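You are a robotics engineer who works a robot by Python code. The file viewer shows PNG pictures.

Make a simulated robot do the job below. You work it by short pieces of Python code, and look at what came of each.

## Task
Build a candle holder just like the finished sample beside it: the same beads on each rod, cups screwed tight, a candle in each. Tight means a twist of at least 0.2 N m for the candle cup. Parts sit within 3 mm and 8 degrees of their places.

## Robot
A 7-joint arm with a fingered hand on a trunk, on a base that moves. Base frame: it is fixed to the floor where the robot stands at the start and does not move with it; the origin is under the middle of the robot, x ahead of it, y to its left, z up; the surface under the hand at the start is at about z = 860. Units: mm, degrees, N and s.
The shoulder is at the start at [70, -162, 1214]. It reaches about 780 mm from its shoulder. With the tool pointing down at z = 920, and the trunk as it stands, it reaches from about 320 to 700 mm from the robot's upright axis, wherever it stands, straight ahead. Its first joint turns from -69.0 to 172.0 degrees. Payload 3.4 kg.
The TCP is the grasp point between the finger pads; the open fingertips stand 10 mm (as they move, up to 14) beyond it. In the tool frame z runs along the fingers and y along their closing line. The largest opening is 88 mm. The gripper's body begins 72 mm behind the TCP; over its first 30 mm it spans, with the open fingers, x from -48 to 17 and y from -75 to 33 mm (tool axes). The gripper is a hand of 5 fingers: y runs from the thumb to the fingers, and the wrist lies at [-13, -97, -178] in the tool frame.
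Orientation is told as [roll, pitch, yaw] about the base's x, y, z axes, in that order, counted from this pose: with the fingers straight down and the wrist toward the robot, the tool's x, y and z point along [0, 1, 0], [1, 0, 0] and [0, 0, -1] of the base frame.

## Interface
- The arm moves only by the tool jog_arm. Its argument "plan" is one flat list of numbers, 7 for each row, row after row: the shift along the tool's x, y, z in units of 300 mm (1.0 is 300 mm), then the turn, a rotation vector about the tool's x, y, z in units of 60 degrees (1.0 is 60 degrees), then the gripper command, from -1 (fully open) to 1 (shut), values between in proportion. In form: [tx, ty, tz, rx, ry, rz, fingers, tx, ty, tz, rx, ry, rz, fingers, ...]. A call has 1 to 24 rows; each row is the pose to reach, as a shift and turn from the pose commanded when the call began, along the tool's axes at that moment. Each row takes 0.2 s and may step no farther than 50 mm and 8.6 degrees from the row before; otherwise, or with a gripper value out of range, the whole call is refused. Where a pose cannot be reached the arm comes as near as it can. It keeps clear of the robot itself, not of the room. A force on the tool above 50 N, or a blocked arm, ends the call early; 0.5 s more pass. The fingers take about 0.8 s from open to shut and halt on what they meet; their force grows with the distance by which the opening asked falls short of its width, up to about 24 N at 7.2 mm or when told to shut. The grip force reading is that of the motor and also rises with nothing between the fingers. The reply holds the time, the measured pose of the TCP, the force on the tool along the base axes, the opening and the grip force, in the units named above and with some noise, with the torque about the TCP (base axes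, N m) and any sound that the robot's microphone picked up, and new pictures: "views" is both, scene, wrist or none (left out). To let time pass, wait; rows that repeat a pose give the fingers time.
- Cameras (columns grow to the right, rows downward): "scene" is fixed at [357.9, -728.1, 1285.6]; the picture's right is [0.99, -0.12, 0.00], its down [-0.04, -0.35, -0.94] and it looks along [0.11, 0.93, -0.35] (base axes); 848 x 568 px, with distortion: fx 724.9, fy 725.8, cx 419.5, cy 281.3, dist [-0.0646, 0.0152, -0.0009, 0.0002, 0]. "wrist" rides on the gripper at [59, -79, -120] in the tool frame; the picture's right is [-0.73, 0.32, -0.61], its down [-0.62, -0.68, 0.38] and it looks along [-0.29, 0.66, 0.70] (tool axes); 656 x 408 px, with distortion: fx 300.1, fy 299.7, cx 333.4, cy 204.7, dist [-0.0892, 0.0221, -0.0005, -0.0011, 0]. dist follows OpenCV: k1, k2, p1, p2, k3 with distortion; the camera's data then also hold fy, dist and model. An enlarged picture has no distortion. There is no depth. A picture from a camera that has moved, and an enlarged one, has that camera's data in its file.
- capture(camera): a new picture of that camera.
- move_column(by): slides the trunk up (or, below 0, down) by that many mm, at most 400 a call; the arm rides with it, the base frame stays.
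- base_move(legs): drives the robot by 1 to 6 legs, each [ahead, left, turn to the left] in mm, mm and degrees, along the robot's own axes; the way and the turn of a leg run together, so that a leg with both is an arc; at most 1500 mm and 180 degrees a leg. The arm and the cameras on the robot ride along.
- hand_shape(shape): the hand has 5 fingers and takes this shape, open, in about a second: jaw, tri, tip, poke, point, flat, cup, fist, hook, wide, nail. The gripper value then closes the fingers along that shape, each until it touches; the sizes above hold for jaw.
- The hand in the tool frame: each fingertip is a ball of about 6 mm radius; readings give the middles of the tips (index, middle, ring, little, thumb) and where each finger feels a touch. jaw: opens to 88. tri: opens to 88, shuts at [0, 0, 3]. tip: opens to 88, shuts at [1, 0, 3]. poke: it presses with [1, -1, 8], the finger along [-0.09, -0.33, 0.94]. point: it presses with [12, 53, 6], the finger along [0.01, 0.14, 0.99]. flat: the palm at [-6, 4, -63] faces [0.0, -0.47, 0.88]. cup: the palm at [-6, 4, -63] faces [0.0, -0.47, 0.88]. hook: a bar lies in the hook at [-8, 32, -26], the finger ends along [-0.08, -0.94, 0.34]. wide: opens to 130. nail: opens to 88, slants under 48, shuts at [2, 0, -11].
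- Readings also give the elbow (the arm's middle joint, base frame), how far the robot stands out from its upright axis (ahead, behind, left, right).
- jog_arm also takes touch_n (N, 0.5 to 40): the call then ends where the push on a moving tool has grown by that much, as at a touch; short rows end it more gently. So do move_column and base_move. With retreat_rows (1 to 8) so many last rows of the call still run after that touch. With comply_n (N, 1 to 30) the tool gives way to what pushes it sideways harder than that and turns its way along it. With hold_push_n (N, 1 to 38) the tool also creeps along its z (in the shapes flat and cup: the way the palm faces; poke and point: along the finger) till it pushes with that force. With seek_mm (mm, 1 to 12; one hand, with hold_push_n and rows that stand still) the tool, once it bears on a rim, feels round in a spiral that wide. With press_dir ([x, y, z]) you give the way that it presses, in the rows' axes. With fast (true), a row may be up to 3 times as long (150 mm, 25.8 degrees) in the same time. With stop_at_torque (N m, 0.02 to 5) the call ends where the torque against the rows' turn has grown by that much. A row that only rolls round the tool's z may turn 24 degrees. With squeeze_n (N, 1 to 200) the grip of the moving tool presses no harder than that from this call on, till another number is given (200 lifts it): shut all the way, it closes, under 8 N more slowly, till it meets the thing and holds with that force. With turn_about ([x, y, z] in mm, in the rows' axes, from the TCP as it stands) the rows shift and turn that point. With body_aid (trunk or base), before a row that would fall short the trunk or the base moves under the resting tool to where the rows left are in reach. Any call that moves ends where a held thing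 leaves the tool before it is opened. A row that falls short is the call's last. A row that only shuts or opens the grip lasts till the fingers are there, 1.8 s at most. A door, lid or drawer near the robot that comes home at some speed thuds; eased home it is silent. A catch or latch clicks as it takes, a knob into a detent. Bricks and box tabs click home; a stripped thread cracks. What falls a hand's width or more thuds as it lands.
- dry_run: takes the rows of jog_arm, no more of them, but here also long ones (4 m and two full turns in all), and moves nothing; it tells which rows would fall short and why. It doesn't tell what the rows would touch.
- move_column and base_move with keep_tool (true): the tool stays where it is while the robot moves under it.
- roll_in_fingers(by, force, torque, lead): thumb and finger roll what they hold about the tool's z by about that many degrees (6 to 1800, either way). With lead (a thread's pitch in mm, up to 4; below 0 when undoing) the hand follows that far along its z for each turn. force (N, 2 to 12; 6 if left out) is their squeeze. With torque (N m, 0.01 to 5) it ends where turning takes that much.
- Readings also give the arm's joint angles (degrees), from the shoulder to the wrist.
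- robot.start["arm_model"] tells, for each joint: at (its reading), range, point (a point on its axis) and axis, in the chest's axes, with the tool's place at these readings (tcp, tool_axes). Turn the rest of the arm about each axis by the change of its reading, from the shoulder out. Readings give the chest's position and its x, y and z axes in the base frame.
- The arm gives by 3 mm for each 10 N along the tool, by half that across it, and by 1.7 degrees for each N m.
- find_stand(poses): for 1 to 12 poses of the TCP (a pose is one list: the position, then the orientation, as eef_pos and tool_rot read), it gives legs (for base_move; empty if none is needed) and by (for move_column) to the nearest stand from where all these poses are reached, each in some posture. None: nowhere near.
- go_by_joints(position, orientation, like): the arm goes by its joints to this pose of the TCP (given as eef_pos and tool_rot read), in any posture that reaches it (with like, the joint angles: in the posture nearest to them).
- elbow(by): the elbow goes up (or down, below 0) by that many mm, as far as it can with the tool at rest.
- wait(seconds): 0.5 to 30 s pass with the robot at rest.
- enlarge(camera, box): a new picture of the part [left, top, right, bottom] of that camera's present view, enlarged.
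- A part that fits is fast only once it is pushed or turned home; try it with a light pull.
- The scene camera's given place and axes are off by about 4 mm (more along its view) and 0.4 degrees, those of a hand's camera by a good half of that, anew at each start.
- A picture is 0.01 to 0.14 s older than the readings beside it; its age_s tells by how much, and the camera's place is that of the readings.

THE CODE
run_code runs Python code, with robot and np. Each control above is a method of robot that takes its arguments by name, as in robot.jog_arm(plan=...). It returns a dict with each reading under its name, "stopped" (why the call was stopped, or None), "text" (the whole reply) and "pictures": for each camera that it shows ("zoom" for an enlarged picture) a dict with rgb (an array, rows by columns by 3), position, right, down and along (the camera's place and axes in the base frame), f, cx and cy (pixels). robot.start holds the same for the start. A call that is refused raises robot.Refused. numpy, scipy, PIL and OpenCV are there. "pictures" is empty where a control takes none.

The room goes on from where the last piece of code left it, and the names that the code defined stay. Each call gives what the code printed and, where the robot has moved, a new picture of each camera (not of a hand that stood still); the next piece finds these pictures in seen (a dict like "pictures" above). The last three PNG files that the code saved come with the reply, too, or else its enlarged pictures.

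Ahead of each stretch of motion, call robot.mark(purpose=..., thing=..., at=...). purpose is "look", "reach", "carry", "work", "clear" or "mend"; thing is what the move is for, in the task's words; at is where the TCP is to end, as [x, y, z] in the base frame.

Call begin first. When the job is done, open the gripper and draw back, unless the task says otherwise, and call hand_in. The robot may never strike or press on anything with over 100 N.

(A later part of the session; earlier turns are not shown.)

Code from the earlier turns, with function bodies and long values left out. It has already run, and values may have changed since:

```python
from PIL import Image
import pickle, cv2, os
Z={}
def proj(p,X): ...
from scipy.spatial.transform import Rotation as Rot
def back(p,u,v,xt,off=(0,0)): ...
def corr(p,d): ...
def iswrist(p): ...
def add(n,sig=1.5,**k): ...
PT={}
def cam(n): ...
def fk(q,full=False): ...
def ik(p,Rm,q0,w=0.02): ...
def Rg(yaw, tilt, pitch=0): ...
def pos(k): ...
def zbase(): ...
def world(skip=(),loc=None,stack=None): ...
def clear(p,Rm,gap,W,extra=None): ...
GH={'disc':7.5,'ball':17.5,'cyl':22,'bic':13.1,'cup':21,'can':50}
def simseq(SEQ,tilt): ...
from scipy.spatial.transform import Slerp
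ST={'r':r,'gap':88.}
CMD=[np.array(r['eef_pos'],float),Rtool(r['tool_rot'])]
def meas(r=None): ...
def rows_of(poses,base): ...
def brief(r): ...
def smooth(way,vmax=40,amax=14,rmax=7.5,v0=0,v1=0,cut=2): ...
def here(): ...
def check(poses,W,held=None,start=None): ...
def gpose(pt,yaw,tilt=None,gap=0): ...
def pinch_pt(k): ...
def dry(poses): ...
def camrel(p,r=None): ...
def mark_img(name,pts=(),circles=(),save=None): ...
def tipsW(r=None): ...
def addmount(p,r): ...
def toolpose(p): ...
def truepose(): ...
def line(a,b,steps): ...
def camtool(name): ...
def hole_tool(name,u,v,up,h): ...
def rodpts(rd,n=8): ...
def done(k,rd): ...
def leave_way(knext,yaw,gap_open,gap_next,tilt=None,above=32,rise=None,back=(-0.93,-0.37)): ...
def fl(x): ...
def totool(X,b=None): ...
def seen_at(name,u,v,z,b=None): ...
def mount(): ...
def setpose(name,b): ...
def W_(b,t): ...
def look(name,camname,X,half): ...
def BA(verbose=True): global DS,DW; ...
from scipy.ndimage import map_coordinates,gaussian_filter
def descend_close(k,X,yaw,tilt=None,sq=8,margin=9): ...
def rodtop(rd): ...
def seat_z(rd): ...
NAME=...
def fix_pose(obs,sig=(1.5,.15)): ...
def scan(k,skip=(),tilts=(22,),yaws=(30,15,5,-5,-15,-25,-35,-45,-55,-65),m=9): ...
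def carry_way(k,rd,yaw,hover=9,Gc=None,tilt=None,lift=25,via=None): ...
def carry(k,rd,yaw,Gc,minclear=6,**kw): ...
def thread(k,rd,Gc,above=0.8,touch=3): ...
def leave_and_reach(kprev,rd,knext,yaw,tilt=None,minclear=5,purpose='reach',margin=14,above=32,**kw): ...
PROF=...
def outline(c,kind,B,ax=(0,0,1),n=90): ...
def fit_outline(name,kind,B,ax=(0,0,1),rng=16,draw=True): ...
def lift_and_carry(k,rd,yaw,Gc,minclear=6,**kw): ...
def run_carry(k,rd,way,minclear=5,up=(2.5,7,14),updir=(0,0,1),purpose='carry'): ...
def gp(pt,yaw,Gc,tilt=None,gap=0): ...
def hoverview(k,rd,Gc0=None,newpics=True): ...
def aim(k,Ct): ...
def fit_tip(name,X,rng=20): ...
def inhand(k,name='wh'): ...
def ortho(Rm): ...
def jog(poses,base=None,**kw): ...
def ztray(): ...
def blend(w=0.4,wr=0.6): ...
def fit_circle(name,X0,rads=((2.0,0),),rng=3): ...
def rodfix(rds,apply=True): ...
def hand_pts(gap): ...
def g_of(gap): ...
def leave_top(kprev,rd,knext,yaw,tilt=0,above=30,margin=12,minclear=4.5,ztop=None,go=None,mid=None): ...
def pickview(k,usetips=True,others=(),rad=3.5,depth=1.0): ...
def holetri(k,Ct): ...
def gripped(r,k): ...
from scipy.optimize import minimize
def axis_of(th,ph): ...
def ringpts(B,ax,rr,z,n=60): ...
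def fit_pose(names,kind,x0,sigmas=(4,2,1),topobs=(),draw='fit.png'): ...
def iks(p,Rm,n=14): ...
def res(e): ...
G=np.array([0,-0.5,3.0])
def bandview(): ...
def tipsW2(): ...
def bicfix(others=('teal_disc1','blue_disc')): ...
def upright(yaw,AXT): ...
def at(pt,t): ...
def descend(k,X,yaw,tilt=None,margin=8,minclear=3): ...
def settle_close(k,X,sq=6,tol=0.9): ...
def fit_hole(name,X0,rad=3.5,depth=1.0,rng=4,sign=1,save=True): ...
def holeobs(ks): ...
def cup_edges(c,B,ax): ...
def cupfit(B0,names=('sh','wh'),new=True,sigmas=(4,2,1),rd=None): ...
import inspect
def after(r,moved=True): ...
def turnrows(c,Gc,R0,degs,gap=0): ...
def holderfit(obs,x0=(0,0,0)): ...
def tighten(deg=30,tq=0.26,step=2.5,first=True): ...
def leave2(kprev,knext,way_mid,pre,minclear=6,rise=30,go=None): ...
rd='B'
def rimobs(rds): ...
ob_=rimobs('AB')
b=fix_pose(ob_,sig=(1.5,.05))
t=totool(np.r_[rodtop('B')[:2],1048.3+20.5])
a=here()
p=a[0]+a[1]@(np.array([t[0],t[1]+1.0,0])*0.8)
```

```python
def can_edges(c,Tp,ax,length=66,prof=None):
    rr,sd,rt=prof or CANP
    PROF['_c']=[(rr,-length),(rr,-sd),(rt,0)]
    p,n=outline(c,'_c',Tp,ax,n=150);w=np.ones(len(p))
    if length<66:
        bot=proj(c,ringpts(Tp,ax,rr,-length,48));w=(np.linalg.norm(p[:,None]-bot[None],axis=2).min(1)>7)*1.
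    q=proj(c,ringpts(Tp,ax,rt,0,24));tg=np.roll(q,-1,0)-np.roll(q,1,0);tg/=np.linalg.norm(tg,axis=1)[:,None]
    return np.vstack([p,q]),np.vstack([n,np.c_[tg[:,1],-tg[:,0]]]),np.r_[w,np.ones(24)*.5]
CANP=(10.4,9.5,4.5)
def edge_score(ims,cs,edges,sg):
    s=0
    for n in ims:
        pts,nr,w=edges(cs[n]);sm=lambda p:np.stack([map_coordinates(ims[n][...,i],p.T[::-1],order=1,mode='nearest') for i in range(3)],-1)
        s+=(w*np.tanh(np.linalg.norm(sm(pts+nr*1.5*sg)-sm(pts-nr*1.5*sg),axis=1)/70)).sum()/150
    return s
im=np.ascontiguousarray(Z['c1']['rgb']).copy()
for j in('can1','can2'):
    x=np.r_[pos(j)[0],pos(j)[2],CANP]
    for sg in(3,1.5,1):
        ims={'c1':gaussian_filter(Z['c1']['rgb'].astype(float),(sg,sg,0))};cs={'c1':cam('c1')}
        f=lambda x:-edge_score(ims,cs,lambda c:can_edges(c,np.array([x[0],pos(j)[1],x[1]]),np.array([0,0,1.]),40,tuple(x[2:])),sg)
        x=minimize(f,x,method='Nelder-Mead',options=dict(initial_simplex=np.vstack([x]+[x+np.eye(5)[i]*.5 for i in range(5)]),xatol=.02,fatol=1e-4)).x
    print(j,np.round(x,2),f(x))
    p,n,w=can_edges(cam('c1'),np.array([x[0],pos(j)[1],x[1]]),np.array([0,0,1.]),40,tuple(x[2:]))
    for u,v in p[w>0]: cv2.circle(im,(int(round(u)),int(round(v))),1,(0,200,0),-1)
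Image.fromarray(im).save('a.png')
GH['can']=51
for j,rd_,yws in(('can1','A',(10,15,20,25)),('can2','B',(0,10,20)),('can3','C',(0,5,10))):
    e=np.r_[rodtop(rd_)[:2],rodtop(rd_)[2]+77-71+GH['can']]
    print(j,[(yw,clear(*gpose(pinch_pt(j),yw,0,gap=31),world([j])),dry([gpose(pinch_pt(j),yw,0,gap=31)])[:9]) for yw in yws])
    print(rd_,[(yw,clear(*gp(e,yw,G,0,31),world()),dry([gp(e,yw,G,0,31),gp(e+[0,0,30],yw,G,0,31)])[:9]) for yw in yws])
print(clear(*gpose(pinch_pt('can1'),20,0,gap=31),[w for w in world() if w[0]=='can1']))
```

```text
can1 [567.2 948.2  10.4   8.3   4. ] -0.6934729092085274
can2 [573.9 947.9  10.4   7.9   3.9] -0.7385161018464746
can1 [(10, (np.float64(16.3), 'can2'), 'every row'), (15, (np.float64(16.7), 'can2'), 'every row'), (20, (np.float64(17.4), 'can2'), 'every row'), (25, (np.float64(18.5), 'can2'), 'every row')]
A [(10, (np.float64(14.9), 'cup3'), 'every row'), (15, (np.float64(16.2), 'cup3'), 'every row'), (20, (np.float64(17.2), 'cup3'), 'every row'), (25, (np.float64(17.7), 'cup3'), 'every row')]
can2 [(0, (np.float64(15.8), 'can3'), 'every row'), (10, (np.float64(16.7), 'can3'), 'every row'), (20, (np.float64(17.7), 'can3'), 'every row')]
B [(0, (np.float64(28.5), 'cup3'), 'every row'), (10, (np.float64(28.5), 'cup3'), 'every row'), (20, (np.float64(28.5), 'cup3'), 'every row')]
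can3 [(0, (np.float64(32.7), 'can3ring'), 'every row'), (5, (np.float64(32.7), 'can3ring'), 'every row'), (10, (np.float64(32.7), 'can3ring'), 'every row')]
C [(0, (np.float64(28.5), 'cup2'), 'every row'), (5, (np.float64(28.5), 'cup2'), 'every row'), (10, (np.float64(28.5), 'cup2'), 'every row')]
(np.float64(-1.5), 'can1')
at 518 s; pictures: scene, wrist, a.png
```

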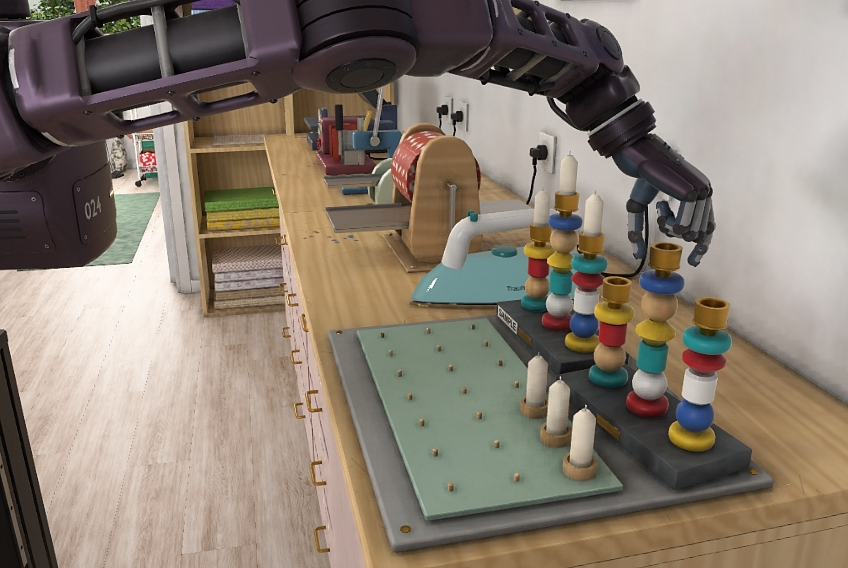

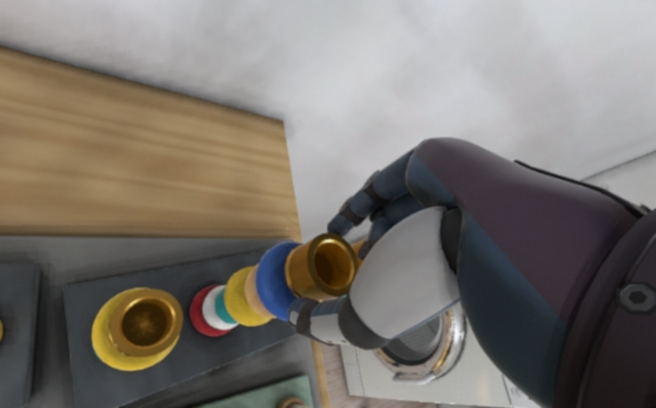

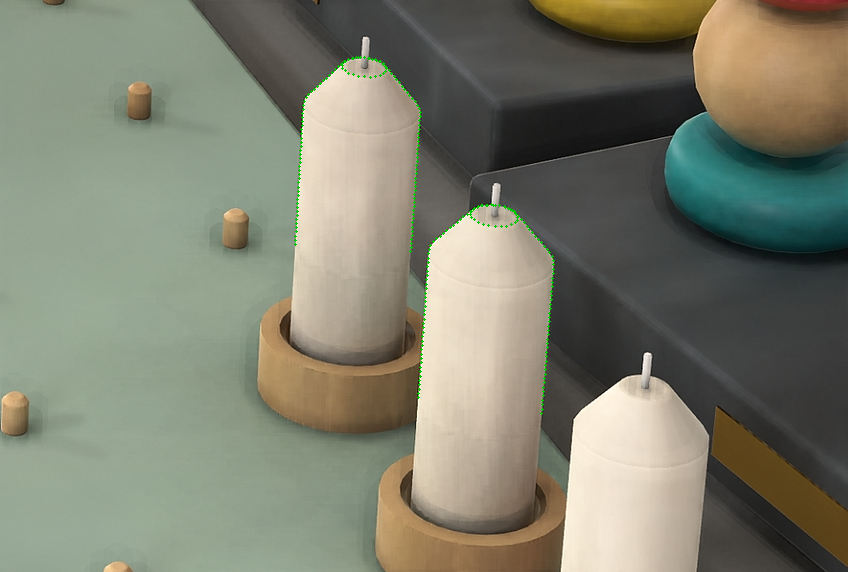

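```python
CANP=(10.45,8.1,4.0);GH['can']=52
k='can1';yaw=15;rd='A'
pre=gpose(pinch_pt(k)+[0,0,30],yaw,0,gap=35)
leg=leave2('cup3',k,[((620,-80,1108),.35,36),(pre[0]+[4,-2,62],1,35)],pre,rise=38)
def canfit(T0,length=40,fixlean=False,rd=None,new=True,sigmas=(4,2,1),mid=25):
    if new: look('wh','wrist',T0-[0,0,mid],95);look('sh','scene',T0-[0,0,mid+5],71)
    names=('sh','wh');x=np.r_[T0,0,0]
    def ax_(x): a=np.array([np.tan(np.radians(x[3])),np.tan(np.radians(x[4])),1]);return a/np.linalg.norm(a)
    for sg in sigmas:
        ims={n:gaussian_filter(Z[n]['rgb'].astype(float),(sg,sg,0)) for n in names};cs={n:cam(n) for n in names}
        f=lambda x:-edge_score(ims,cs,lambda c:can_edges(c,x[:3],ax_(x),length),sg)+(1 if fixlean else 2e-4)*(x[3]**2+x[4]**2)
        x=minimize(f,x,method='Nelder-Mead',options=dict(initial_simplex=np.vstack([x]+[x+np.eye(5)[i]*[.8,.8,.8,1,1][i] for i in range(5)]),xatol=.03,fatol=2e-4,maxfev=500)).x
    out=[]
    for n in names:
        im=np.ascontiguousarray(Z[n]['rgb']).copy();pts,nr,w=can_edges(cam(n),x[:3],ax_(x),length)
        for u,v in pts[w>0]: cv2.circle(im,(int(round(u)),int(round(v))),1,(0,190,0),-1)
        if rd:
            for u,v in proj(cam(n),ringpts(rim(rd),np.array([0,0,1.]),12.1,0,40)): cv2.circle(im,(int(round(u)),int(round(v))),1,(255,0,255),-1)
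        out.append(np.pad(im,((0,572-im.shape[0]),(0,0),(0,0)))[:,(170 if n=='sh' else 0):(680 if n=='sh' else 656)])
    Image.fromarray(np.hstack(out)).save('fit.png')
    Bt=x[:3]-ax_(x)*66
    print('top',x[:3],'bottom',Bt,'' if not rd else Bt-rim(rd),'lean',x[3:],'score',round(-f(x),2),'pinch axis pt in tool',totool(x[:3]-ax_(x)*(66-GH['can'])))
    return x[:3],ax_(x)
def rim(q): return np.r_[PT['rod'+q][:2],PT['rod'+q][2]-7.7+30.3]
robot.mark(purpose='reach',thing=NAME[k],at=fl(pinch_pt(k)))
r=jog(leg,squeeze_n=7);assert not r['stopped'];blend()
Tp,ax=canfit(pos(k),fixlean=True,mid=10);print(Tp-pos(k))
```

```text
11 (np.float64(15.5), 'blue_disc', 0) (np.float64(12.2), 'can1', 8) every row is in reach
[2.4, 11.1, 20.2, 18.3, 23.3, 33.4, 42.4, 45.7, 34.9, 17.7, 12.2]
t 520.8 pos [566.6, -54.2, 967.1] rot [-0.1, -0.1, 14.6] F [0.4, -0.7, -0.1] T [0.02, -0.01, 0.0] gap 35.9 grip 0.1  
  | joints allow a turn about the tool's z of: [100.0, -20.0]
  tips [0.1, 24.4, 3.3] [0.1, -25.8, 2.3] q [101.7, 28.7, -121.7, 98.3, -123.7, 45.5, -104.7]
  meas-cmd [-1.  -0.1 -0.2] [-0.1 -0.1 -0.4]
  readings-cmd [-0.7  0.1 -0.5]
top [567.3 -53.9 948.1] bottom [567.3 -53.9 882.1]  lean [ 0. -0.] score 1.06 pinch axis pt in tool [ 0.2  0.  33.1]
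[ 0.2  0.3 -0.3]
at 521 s; pictures: scene, wrist, fit.png
```

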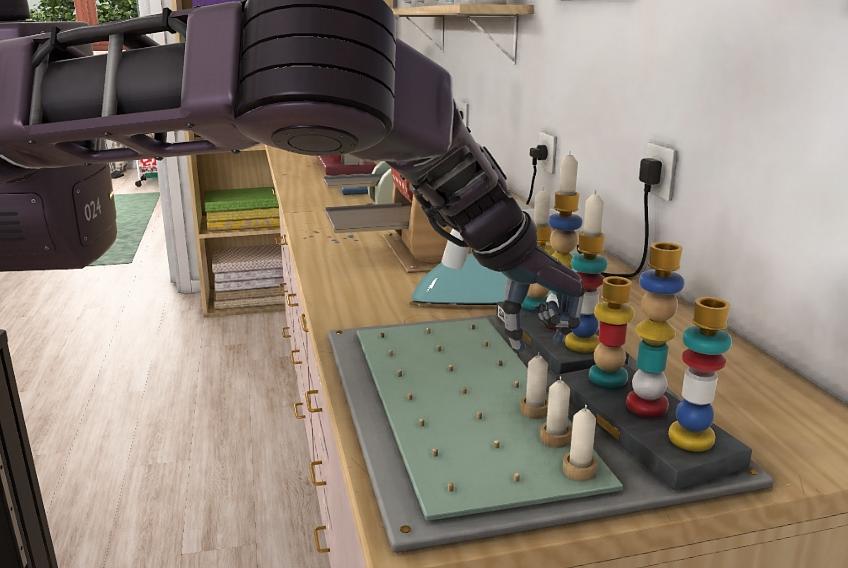

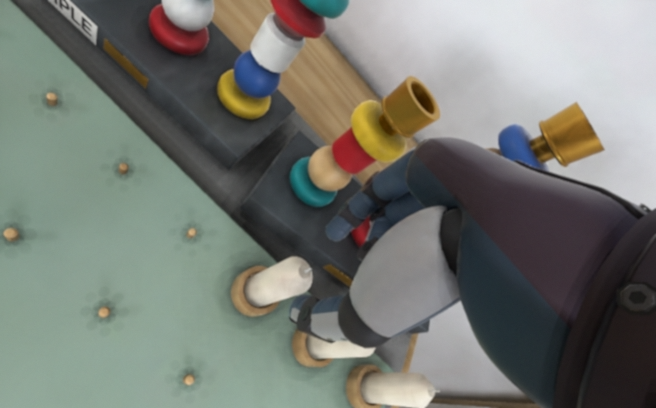

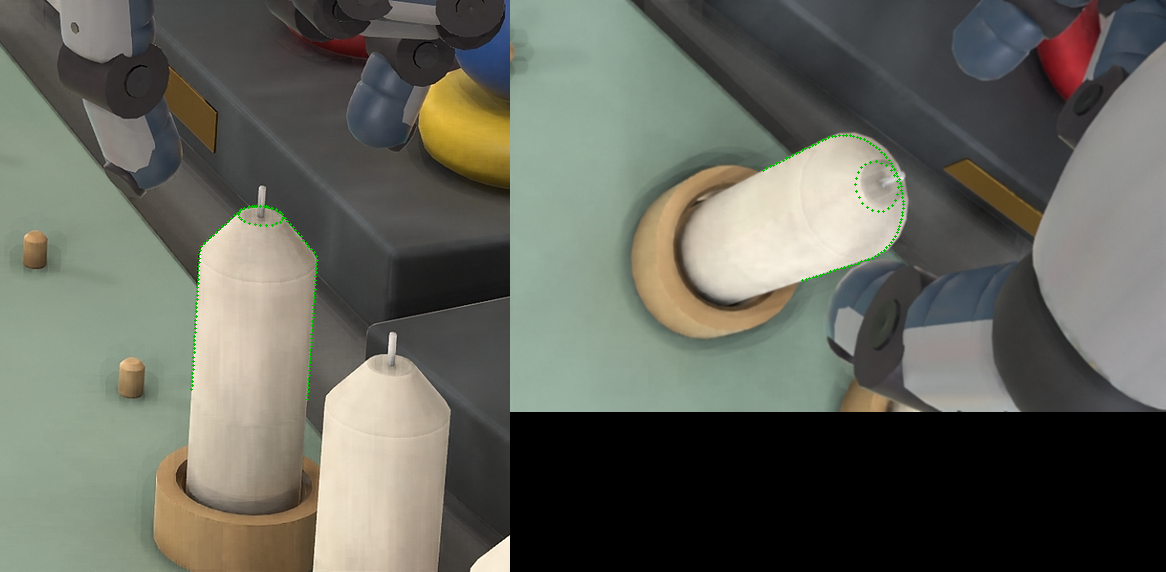

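```python
r=descend(k,Tp,yaw,tilt=0,margin=9);assert not r['stopped'];blend(0.3)
def tipcheck():
    r=ST['r'];ft=r['fingertips'];half=(ft[0][1]-ft[4][1])/2
    look('sp','scene',CMD[0],71)
    for t in [np.array([0,half-.5,3]),np.array([0,-half-.5,2.8])]:
        uv,s,pts=fit_tip('sp',W_(CMD,t),rng=16);print('  tip',uv-proj(cam('sp'),W_(CMD,t)),round(s,2))
tipcheck()
Tp,ax=canfit(pos(k),fixlean=True,mid=10);print(Tp-pos(k))
```

```text
clear (np.float64(17.5), 'can2', 3)
t 522.1 pos [570.0, -53.1, 937.3] rot [-0.1, -0.1, 15.0] F [-0.4, -0.2, -0.8] T [0.01, 0.0, -0.03] gap 32.0 grip 0.1  
  | joints allow a turn about the tool's z of: [100.0, -20.0]
  tips [-0.1, 20.6, 2.6] [0.1, -22.1, 1.7] q [97.6, 27.9, -122.0, 95.8, -127.6, 43.6, -103.6]
  meas-cmd [2.2 0.7 0.2] [-0.1 -0.1 -0. ]
  readings-cmd [2.1 0.3 0.1]
  tip [ 8. -8.] 0.34
  tip [ 8. -6.] 0.5
top [567.1 -54.4 948.1] bottom [567.1 -54.4 882.1]  lean [ 0. -0.] score 0.88 pinch axis pt in tool [-0.3 -1.5  3. ]
[ 0.  -0.2 -0.2]
at 522 s; pictures: scene, wrist, fit.png
```

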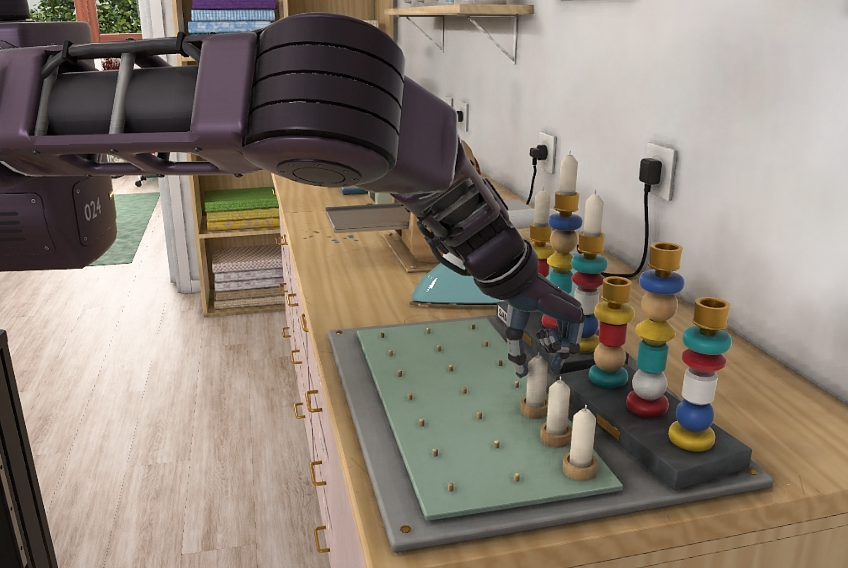

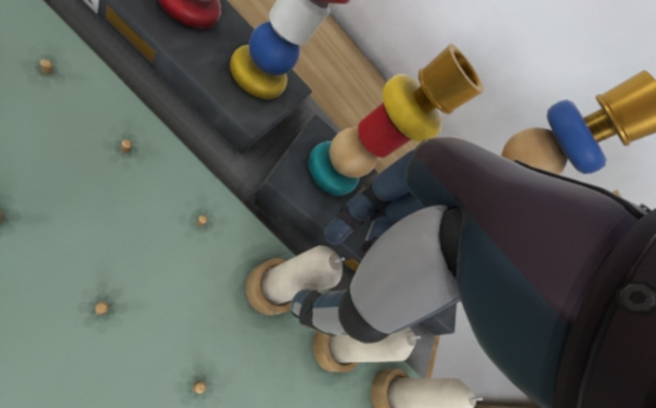

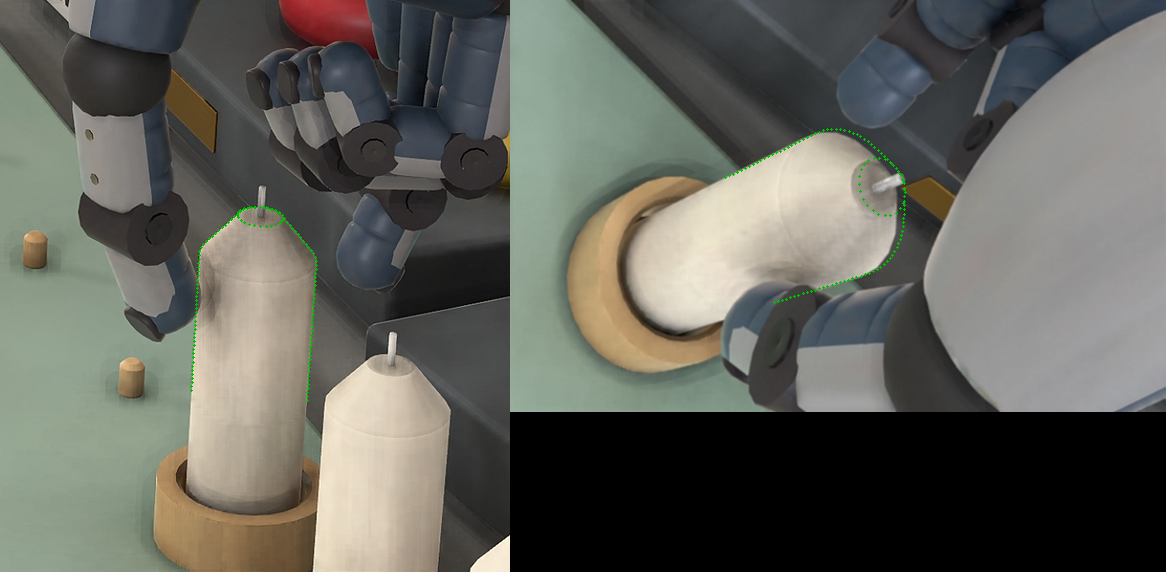

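```python
def canpose(Tp):
    r=ST['r'];ft=r['fingertips'];half=(ft[0][1]-ft[4][1])/2
    look('sp','scene',CMD[0],71);T_=[]
    for t in [np.array([0,half-.5,3]),np.array([0,-half-.5,2.8])]:
        uv,s,pts=fit_tip('sp',W_(CMD,t),rng=16);print('  tip',uv-proj(cam('sp'),W_(CMD,t)),round(s,2))
        if s>.33: T_.append((t,uv))
    look('wh','wrist',Tp-[0,0,10],95);c=cam('wh');e=np.zeros(3);up=np.array([0,0,1.])
    for sg in(4,2,1):
        ims={'wh':gaussian_filter(Z['wh']['rgb'].astype(float),(sg,sg,0))}
        def f(e):
            b=(CMD[0]+e,CMD[1]);s=-edge_score(ims,{'wh':c},lambda c:can_edges(c,Tp-e,up,45),sg)*40
            return s+sum(np.sum(((proj(cam('sp'),W_(b,t))-uv)/[5,3.5])**2) for t,uv in T_)/2+np.sum((e/1.5)**2)/2
        e=minimize(f,e,method='Nelder-Mead',options=dict(initial_simplex=np.vstack([e]+[e+np.eye(3)[i]*.8 for i in range(3)]),xatol=.03,fatol=1e-3)).x
    print('hand offset',e);CMD[0]=CMD[0]+e;setpose('wh',CMD)
    im=np.ascontiguousarray(Z['wh']['rgb']).copy();pts,nr,w=can_edges(cam('wh'),Tp,up,45)
    for u,v in pts[w>0]: cv2.circle(im,(int(round(u)),int(round(v))),1,(0,190,0),-1)
    Image.fromarray(im).save('fit.png');print('pinch axis pt in tool',totool(Tp-[0,0,66-GH['can']]))
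Tp=np.array([567.2,-54.2,948.2]);canpose(Tp)
```

```text
tip [ 8. -8.] 0.34
  tip [ 8. -6.] 0.5
hand offset [ 0.7 -0.1  1.1]
pinch axis pt in tool [ 0.1 -2.   4. ]
at 522 s; pictures: fit.png
```

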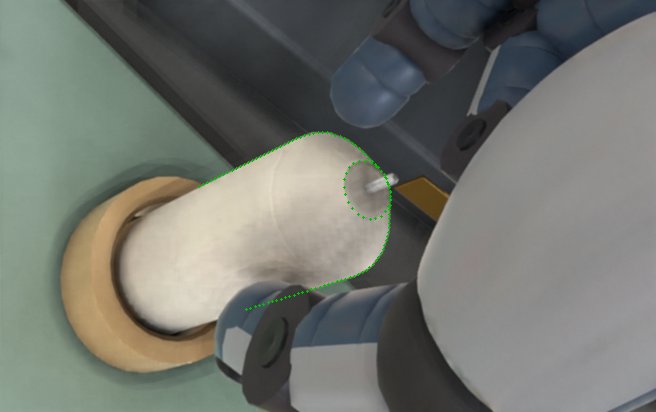

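```python
a=here();p=a[0]+a[1]@np.array([0,-0.8,1.0])
r=jog([(p,a[1],a[2]-4),(p,a[1],0)],squeeze_n=7)
canpose(Tp)
Tq,ax=canfit(Tp,length=48,mid=15)
```

```text
t 523.8 pos [567.4, -53.1, 935.6] rot [-0.1, -0.1, 15.0] F [0.4, 0.0, -0.3] T [0.0, 0.06, 0.0] gap 17.2 grip 6.8  
  | touch: [[1.7, 9.9, 3.3], -, -, -, [0.8, -10.4, 3.3]]
  | joints allow a turn about the tool's z of: [100.0, -20.0]
  tips [0.9, 14.1, 3.1] [-0.1, -13.7, 1.6] q [97.4, 27.9, -121.9, 95.9, -128.0, 43.7, -103.2]
  meas-cmd [-1.   0.9 -1.6] [-0.  -0.1  0. ]
  tip [ -4. -16.] 0.22
  tip [0. 1.] 0.38
hand offset [-2.  -0.3 -1. ]
pinch axis pt in tool [-0.1  0.8  2. ]
top [567.7 -54.1 947.9] bottom [568.  -55.2 881.9]  lean [-0.3  1. ] score 0.84 pinch axis pt in tool [-0.4  1.3  2.4]
at 524 s; pictures: scene, wrist, fit.png
```

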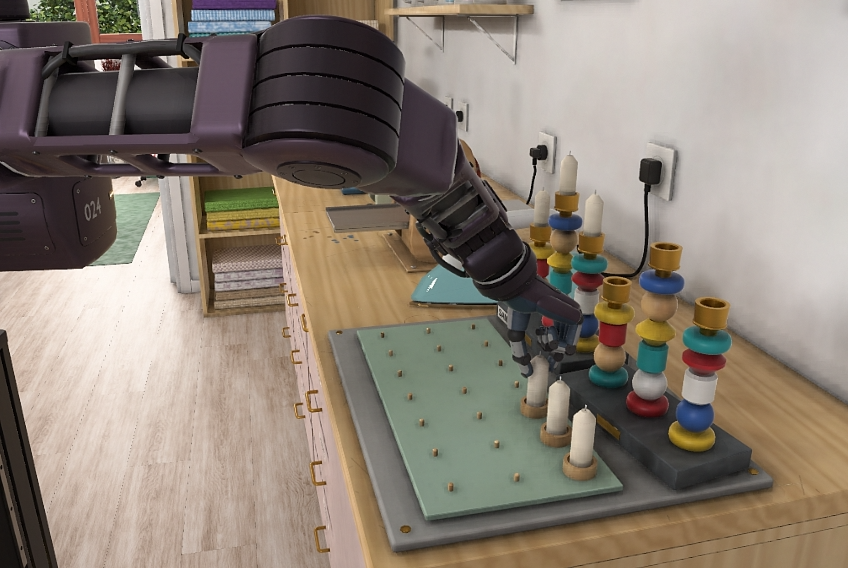

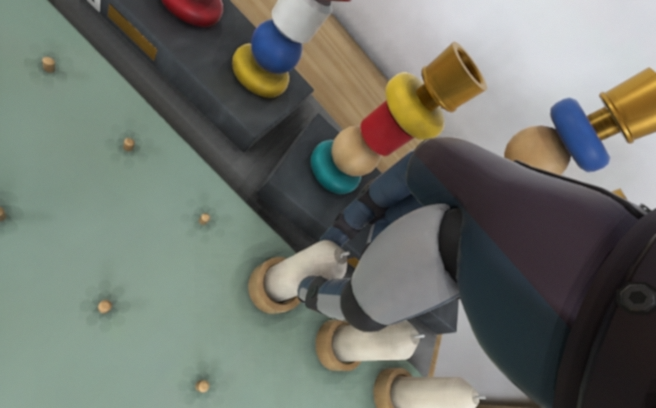

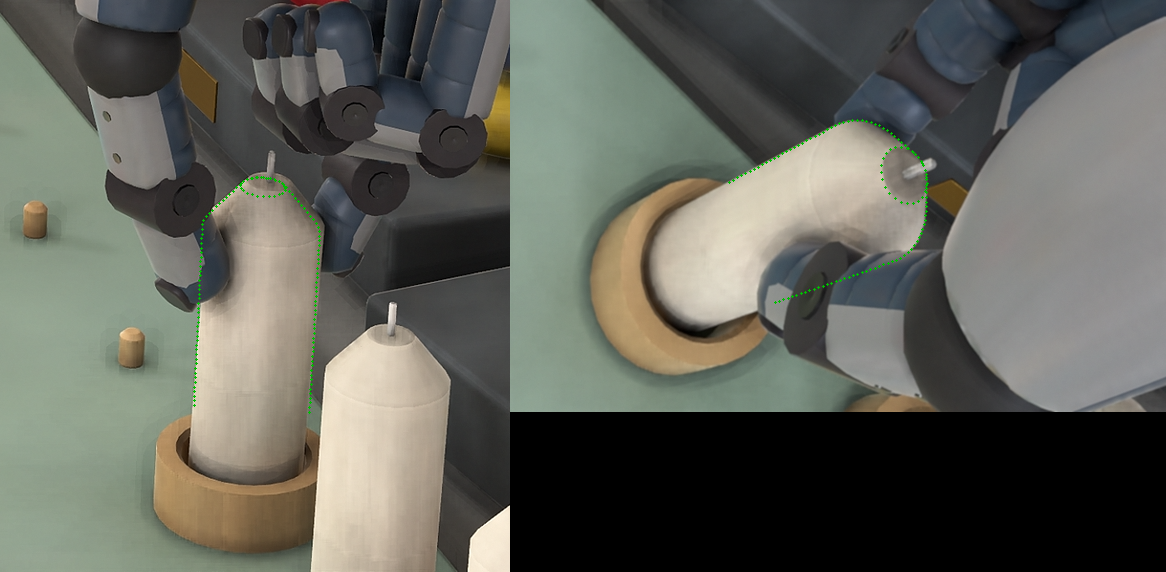

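```python
CMD[0]=CMD[0]+[0.8,0,0.4]
Gc=np.array([0,0.3,2.6]);c0=W_(CMD,Gc)
def can_carry(k,rd,yaw2,via):
    e=rim(rd)+[0,0,GH['can']+7];a=here()
    d=e-c0;d[2]=0;u=d/np.linalg.norm(d)
    way=[gp(c0+[0,0,70],yaw,Gc,0)]+[gp(np.array(v,float),(yaw+yaw2)/2,Gc,0) for v in via]+[gp(e-u*45+[0,0,16],yaw2,Gc,0),gp(e+[0,0,12],yaw2,Gc,0),gp(e,yaw2,Gc,0)]
    ups=[(a[0]+[0,0,z],a[1],0) for z in(2.5,7,14,23)]
    leg=smooth([ups[-1]]+way,amax=9,vmax=34,v0=8)
    Wd=world([k,k+'ring']);c=check(leg,Wd,held=k,start=ups[-1]);dd=dry(ups+leg);print(len(leg),c,dd)
    print([float(check([q],Wd,held=k,start=q)[0]) for q in leg])
    return ups+leg,c,dd,e
rows,c,dd,e=can_carry(k,rd,15,[(585,-48,1060)])
```

```text
9 (np.float64(5.4), 'cup1', 8) every row is in reach
[21.8, 36.5, 41.5, 48.5, 36.3, 20.9, 17.8, 10.6, 5.4]
at 524 s; pictures: scene, wrist
```

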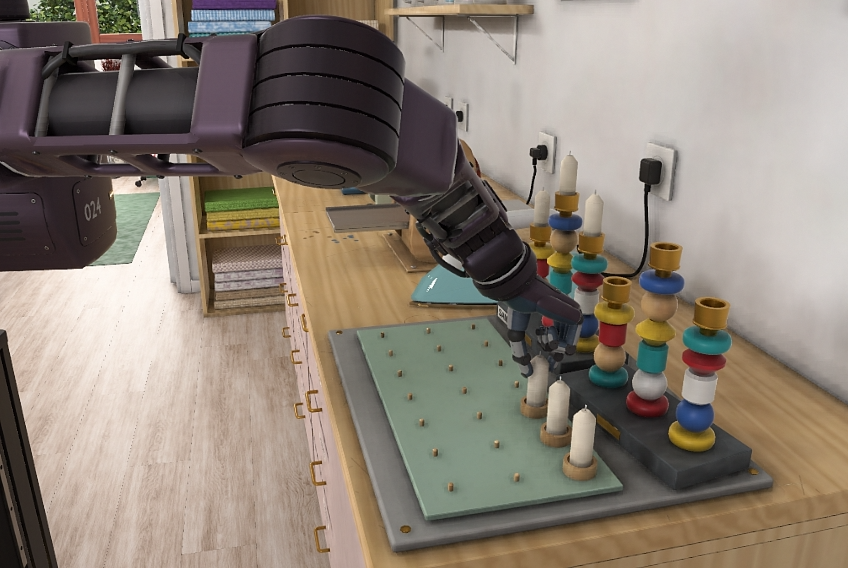

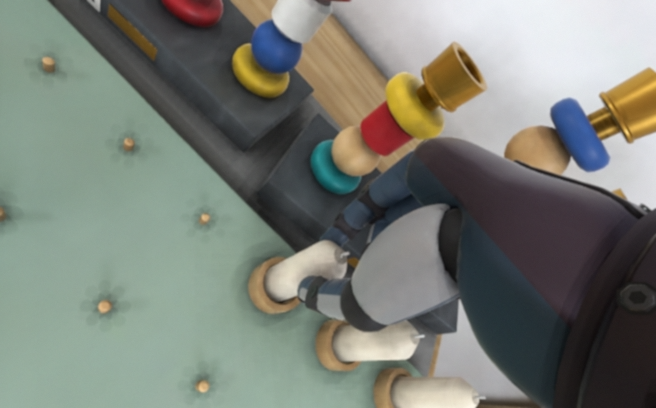

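```python
robot.mark(purpose='carry',thing='candle',at=fl(rim(rd)+[0,0,GH['can']-16.5+3]))
r=jog(rows);assert not r['stopped'];blend()
Tq,ax=canfit(W_(CMD,Gc)+[0,0,14],length=66,rd=rd,mid=35)
```

```text
t 526.8 pos [662.5, -21.8, 1079.6] rot [0.0, 0.1, 15.0] F [0.7, -0.7, -0.6] T [0.02, -0.02, 0.02] gap 17.2 grip 7.0  
  | touch: [[0.3, 10.3, 2.8], -, -, -, [0.5, -9.6, 3.6]]
  | joints allow a turn about the tool's z of: [70.0, -10.0]
  tips [0.9, 14.1, 3.1] [-0.1, -13.7, 1.6] q [105.5, 15.6, -112.6, 64.9, -91.4, 49.6, -140.3]
  meas-cmd [ 2.6 -0.5 -0.7] [-0.   0.1  0. ]
  readings-cmd [ 2.3 -0.4 -0.6]
top [ 661.9  -21.3 1091.6] bottom [ 660.3  -21.5 1025.7] [ 0.1 -0.3  7. ] lean [1.4 0.1] score 1.2 pinch axis pt in tool [-0.1  0.8  2.4]
at 527 s; pictures: scene, wrist, fit.png
```

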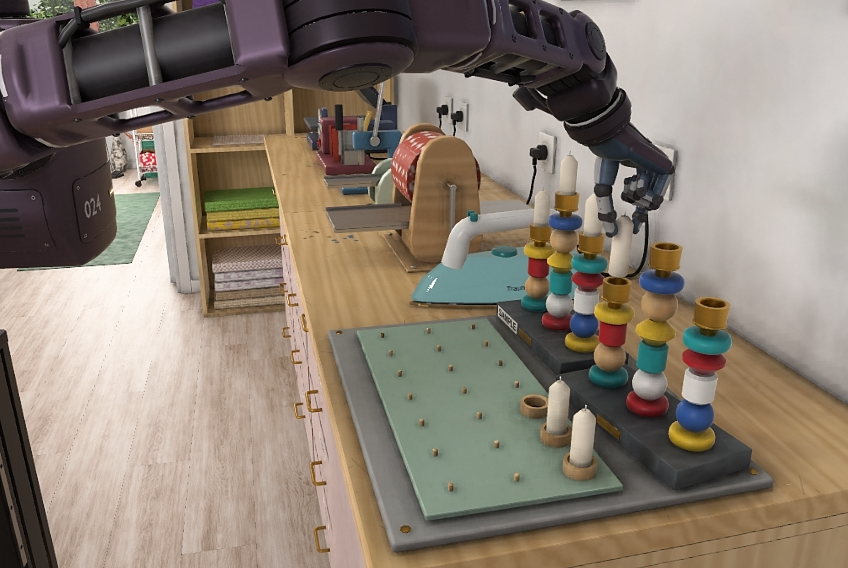

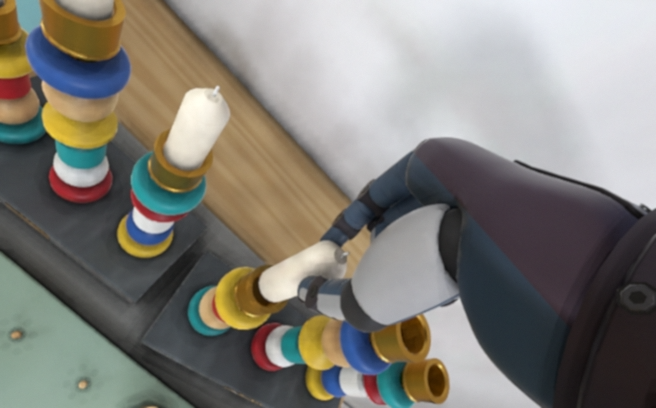

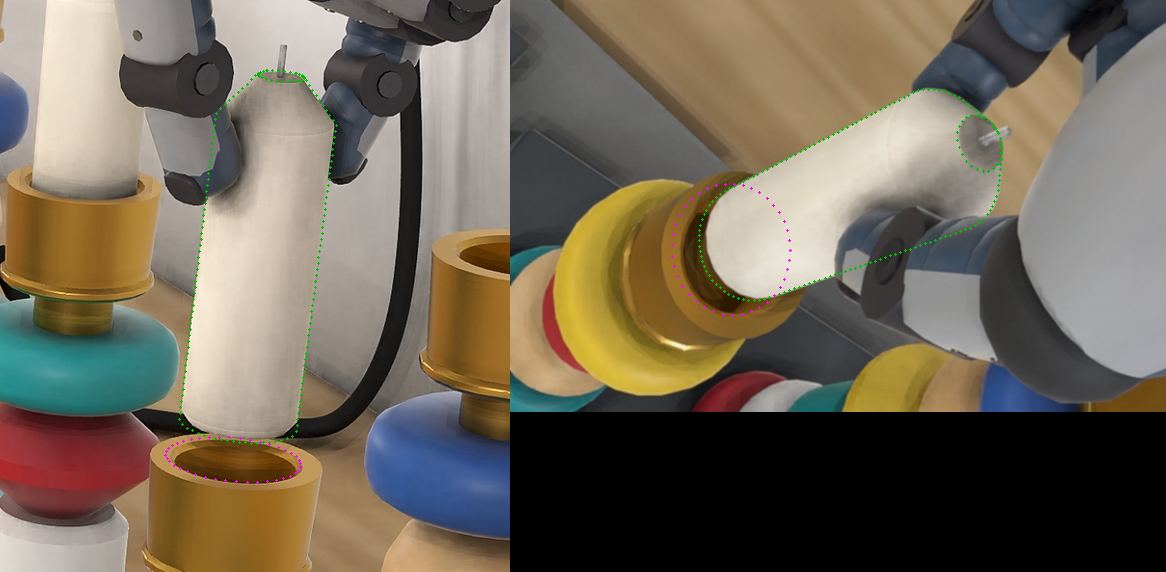

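```python
def can_insert(Tq,ax,rd,depth=18.5,tn=3,corr=1.0):
    a=here();Bt=Tq-ax*66;tb=totool(Bt);up=np.array([0,0,1.])
    rv=np.cross(ax,up);Rn=Rot.from_rotvec(rv).as_matrix()@a[1];sl=Slerp([0,1],Rot.from_matrix([a[1],Rn]))
    h0=Bt[2]-rim(rd)[2];xy=Bt[:2]+(rim(rd)[:2]-Bt[:2])*corr;rows=[]
    for i,h in enumerate([h0-2.5,1.5,-2,-6,-10,-13.5,-16,-depth]):
        t=min(1,(i+1)/2);Ri=sl(t).as_matrix();P_=np.r_[Bt[:2]+(xy-Bt[:2])*t,rim(rd)[2]+h];rows.append((P_-Ri@tb,Ri,0))
    r=jog(rows,touch_n=tn)
    if r['stopped']: CMD[0][:2]=rows[-1][0][:2]
    print('foot by hand pose',W_(CMD,tb)-rim(rd));return r,tb
r,tb=can_insert(Tq,ax,rd)
Tq,ax=canfit(W_(CMD,tb)+[0,0,66],length=45,rd=rd,mid=25)
print('wick tip',Tq[2]+5,'wanted',rodtop(rd)[2]+76.8)
```

```text
t 528.8 pos [659.1, -21.8, 1054.5] rot [0.1, -1.3, 14.8] F [0.8, 0.5, 0.2] T [0.0, -0.03, 0.0] gap 17.5 grip 7.0  
  | touch: [[0.3, 10.7, 3.2], -, -, -, [1.3, -10.2, 2.5]]
  | joints allow a turn about the tool's z of: [70.0, -20.0]
  tips [0.9, 14.1, 3.1] [1.2, -13.9, 2.1] q [103.9, 16.5, -114.5, 68.2, -96.3, 45.9, -135.1]
  meas-cmd [-0.2 -0.5  0. ] [ 0.3  0.1 -0.2]
foot by hand pose [  0.    0.  -18.5]
top [ 659.5  -20.2 1066.3] bottom [ 659.7  -22.2 1000.4] [ -0.5  -1.  -18.3] lean [-0.1  1.7] score 0.82 pinch axis pt in tool [0.6 0.3 2.1]
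wick tip 1071.3403106771252 wanted 1072.857365169017
at 529 s; pictures: scene, wrist, fit.png
```

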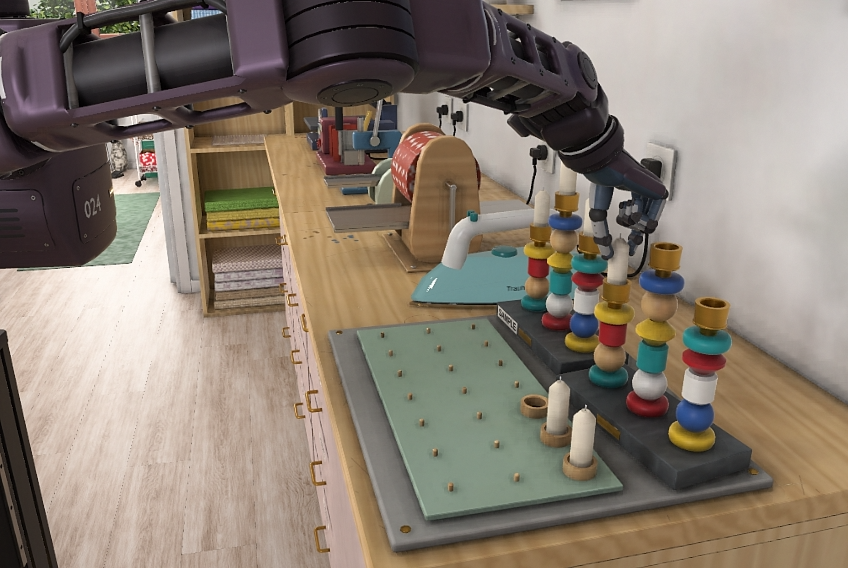

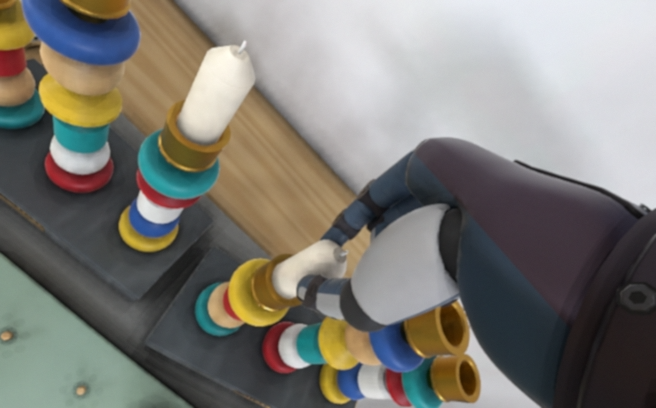

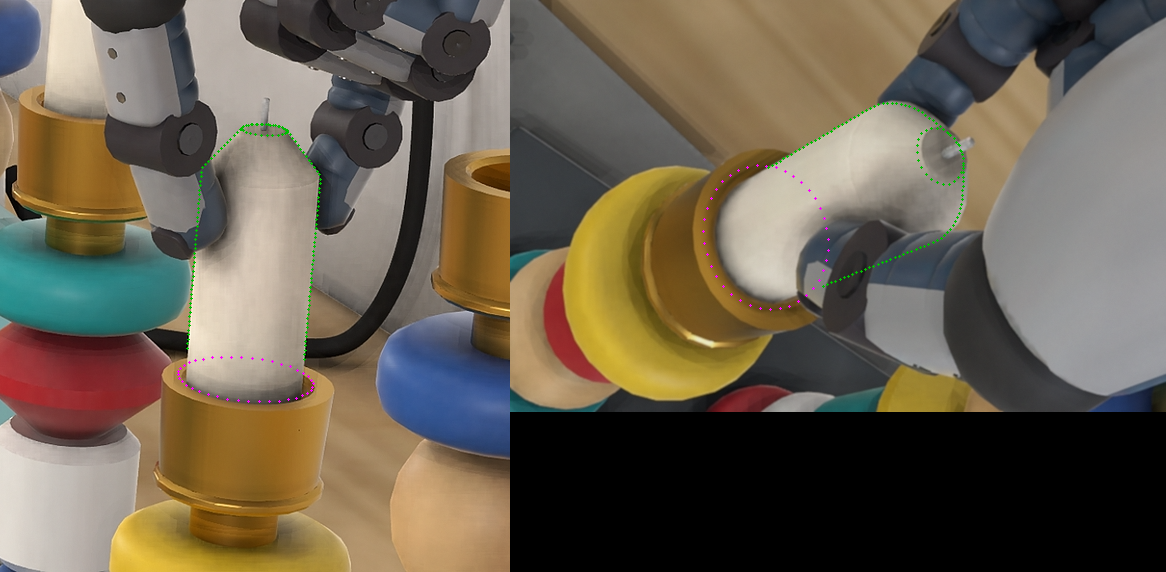

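```python
a=here()
r=jog([(a[0]+[0,0,-z],a[1],0) for z in(1,2,3,4)],touch_n=3)
if r['stopped']: CMD[0][:2]=a[0][:2]
Tq,ax=canfit(W_(CMD,tb)+[0,0,66],length=45,rd=rd,mid=25)
print('top over rim',Tq[2]-rim(rd)[2])
# the sample's near candle for comparison
look('c2','scene',np.array([661,70,1065]),71)
x=np.array([661.6,1093.])
for sg in(3,1.5,1):
    ims={'c2':gaussian_filter(Z['c2']['rgb'].astype(float),(sg,sg,0))};cs={'c2':cam('c2')}
    x=minimize(lambda x:-edge_score(ims,cs,lambda c:can_edges(c,np.array([x[0],70.5,x[1]]),np.array([0,0,1.]),40),sg),x,method='Nelder-Mead',options=dict(initial_simplex=np.vstack([x,x+[.5,0],x+[0,.5]]))).x
print('sample C candle top',x,'over my rim C',x[1]-rim('C')[2])
```

```text
t 530.1 pos [661.0, -21.3, 1053.6] rot [0.1, -1.3, 14.9] F [-0.8, 0.2, 0.4] T [0.01, 0.01, 0.04] gap 17.8 grip 6.8 STOP stopped in row 4: the force on the tool changed by as much as was asked; the commanded pose now lies on the row's line, as far along as the tool got
  | touch: [[1.1, 9.7, 2.2], -, -, -, [1.3, -9.7, 2.7]]
  | joints allow a turn about the tool's z of: [70.0, -20.0]
  | stopped in row 4: the force on the tool changed by as much as was asked; the commanded pose now lies on the row's line, as far along as the tool got
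  tips [0.9, 14.1, 3.1] [1.2, -13.9, 2.1] q [103.7, 16.5, -114.4, 67.8, -96.1, 45.9, -135.5]
  meas-cmd [0. 0. 0.] [0. 0. 0.]
top [ 660.   -20.5 1066.2] bottom [ 660.1  -21.7 1000.2] [ -0.1  -0.5 -18.5] lean [-0.   1.1] score 0.98 pinch axis pt in tool [0.3 0.8 1.4]
top over rim 47.51865680888659
sample C candle top [ 661.5 1092.8] over my rim C 48.261352909546986
at 530 s; pictures: scene, wrist, fit.png
```

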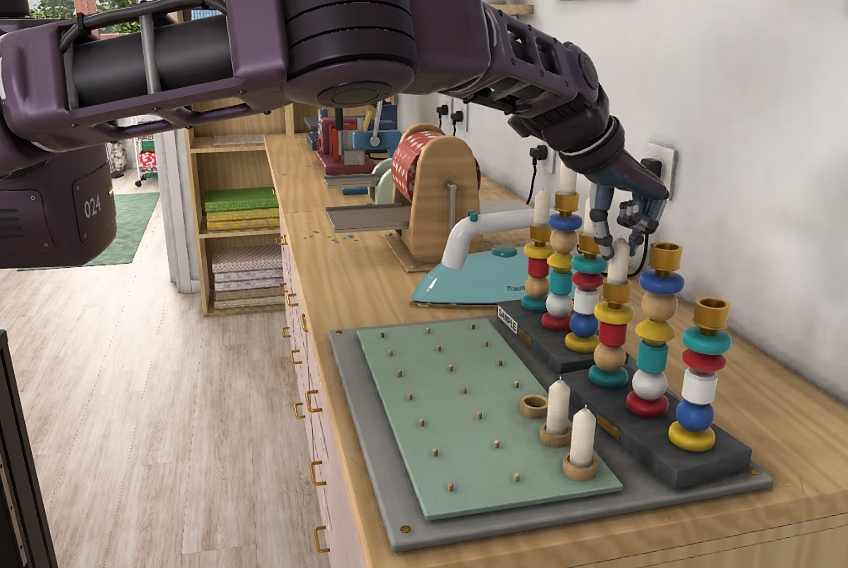

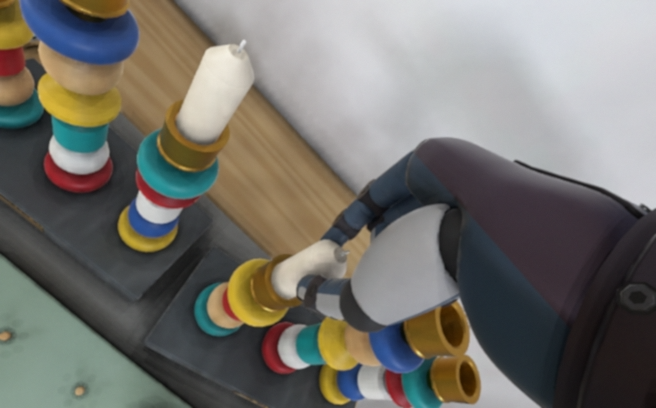

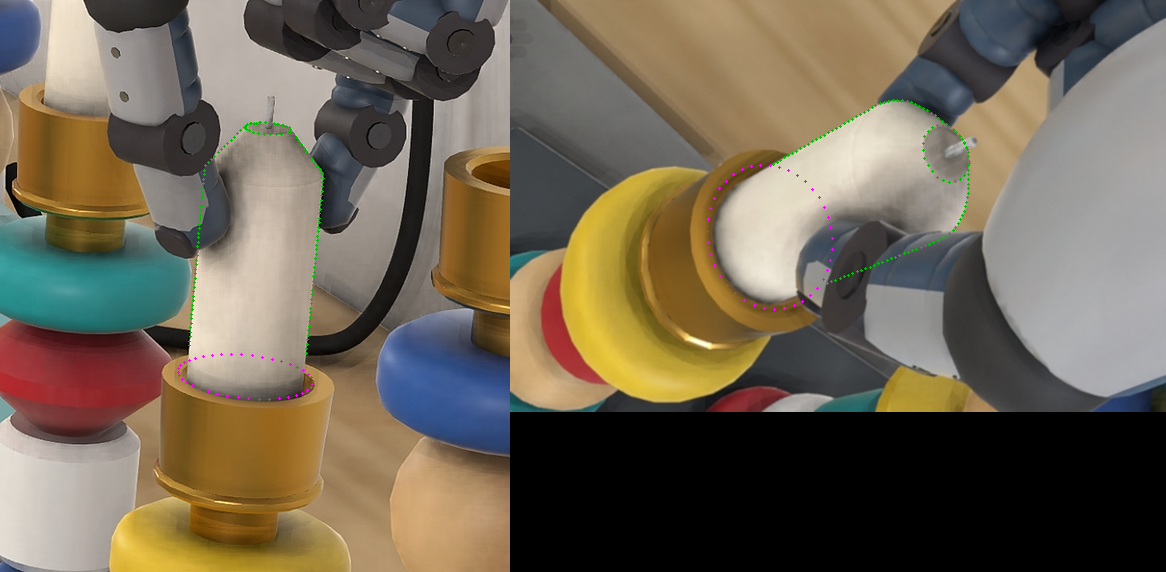

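```python
done('can1','A')
k='can2';yaw=10;rd='B'
pre=gpose(pinch_pt(k)+[0,0,30],yaw,0,gap=35)
leg=leave2('can1',k,[((605,-40,1098),.4,35),(pre[0]+[3,12,66],1,35)],pre,rise=50,go=33)
```

```text
10 (np.float64(15.7), 'cup3', 0) (np.float64(6.1), 'can1', 0) every row is in reach
[1.8, 4.8, 19.4, 20.2, 34.7, 41.1, 42.6, 32.1, 17.0, 12.2]
at 530 s; pictures: scene, wrist
```

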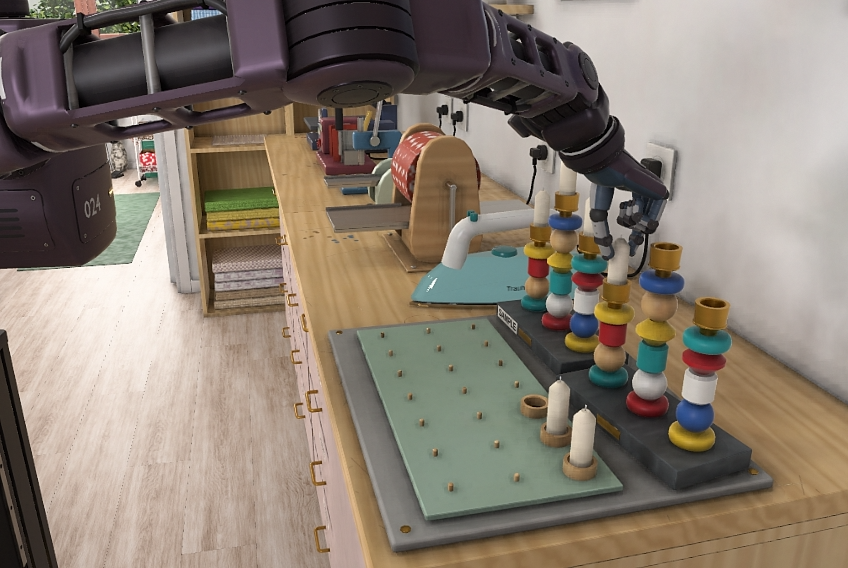

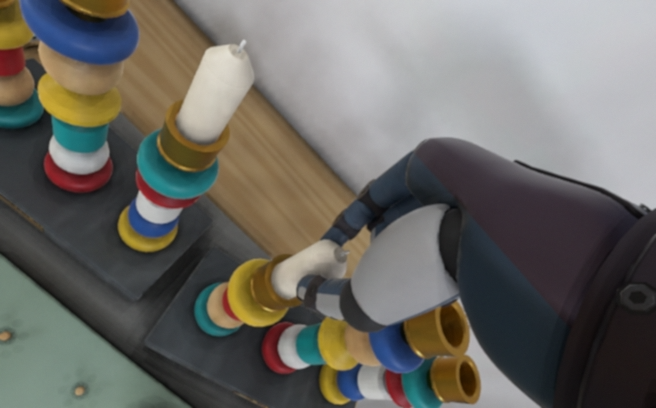

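```python
a=here()
robot.mark(purpose='clear',thing='candle',at=fl(CMD[0]));jog([(a[0],a[1],30)])
robot.mark(purpose='reach',thing='candle',at=fl(pinch_pt(k)))
r=jog(leg);assert not r['stopped'];blend()
Tp,ax=canfit(pos(k),fixlean=True,mid=10);print(Tp-pos(k))
```

```text
t 531.5 pos [658.6, -21.8, 1053.3] rot [0.1, -1.3, 14.8] F [-0.5, 0.1, 0.0] T [0.0, -0.03, -0.01] gap 30.7 grip 0.1  
  | mean force: [-0.04, 0.05, 0.53]
  | joints allow a turn about the tool's z of: [70.0, -20.0]
  tips [-0.3, 20.7, 2.2] [-0.3, -21.8, 2.7] q [103.8, 16.6, -114.5, 68.2, -96.4, 45.8, -135.0]
  meas-cmd [-0.7 -0.5 -0.3] [-0.  -0.  -0.1]
t 534.0 pos [575.1, -109.7, 967.9] rot [0.0, 0.0, 10.2] F [0.6, 0.6, 0.0] T [0.04, -0.01, -0.03] gap 36.0 grip 0.2  
  | joints allow a turn about the tool's z of: [100.0, -20.0]
  tips [0.2, 22.9, 3.0] [0.1, -24.0, 2.5] q [102.6, 35.7, -123.2, 98.3, -122.7, 44.0, -107.8]
  meas-cmd [0.7 1.6 0.5] [0.  0.  0.2]
  readings-cmd [ 0.9  0.9 -0.4]
top [ 573.8 -111.4  947.8] bottom [ 573.8 -111.4  881.8]  lean [ 0. -0.] score 1.26 pinch axis pt in tool [-0.2 -1.  33.4]
[-0.1  0.  -0.6]
at 534 s; pictures: scene, wrist, fit.png
```

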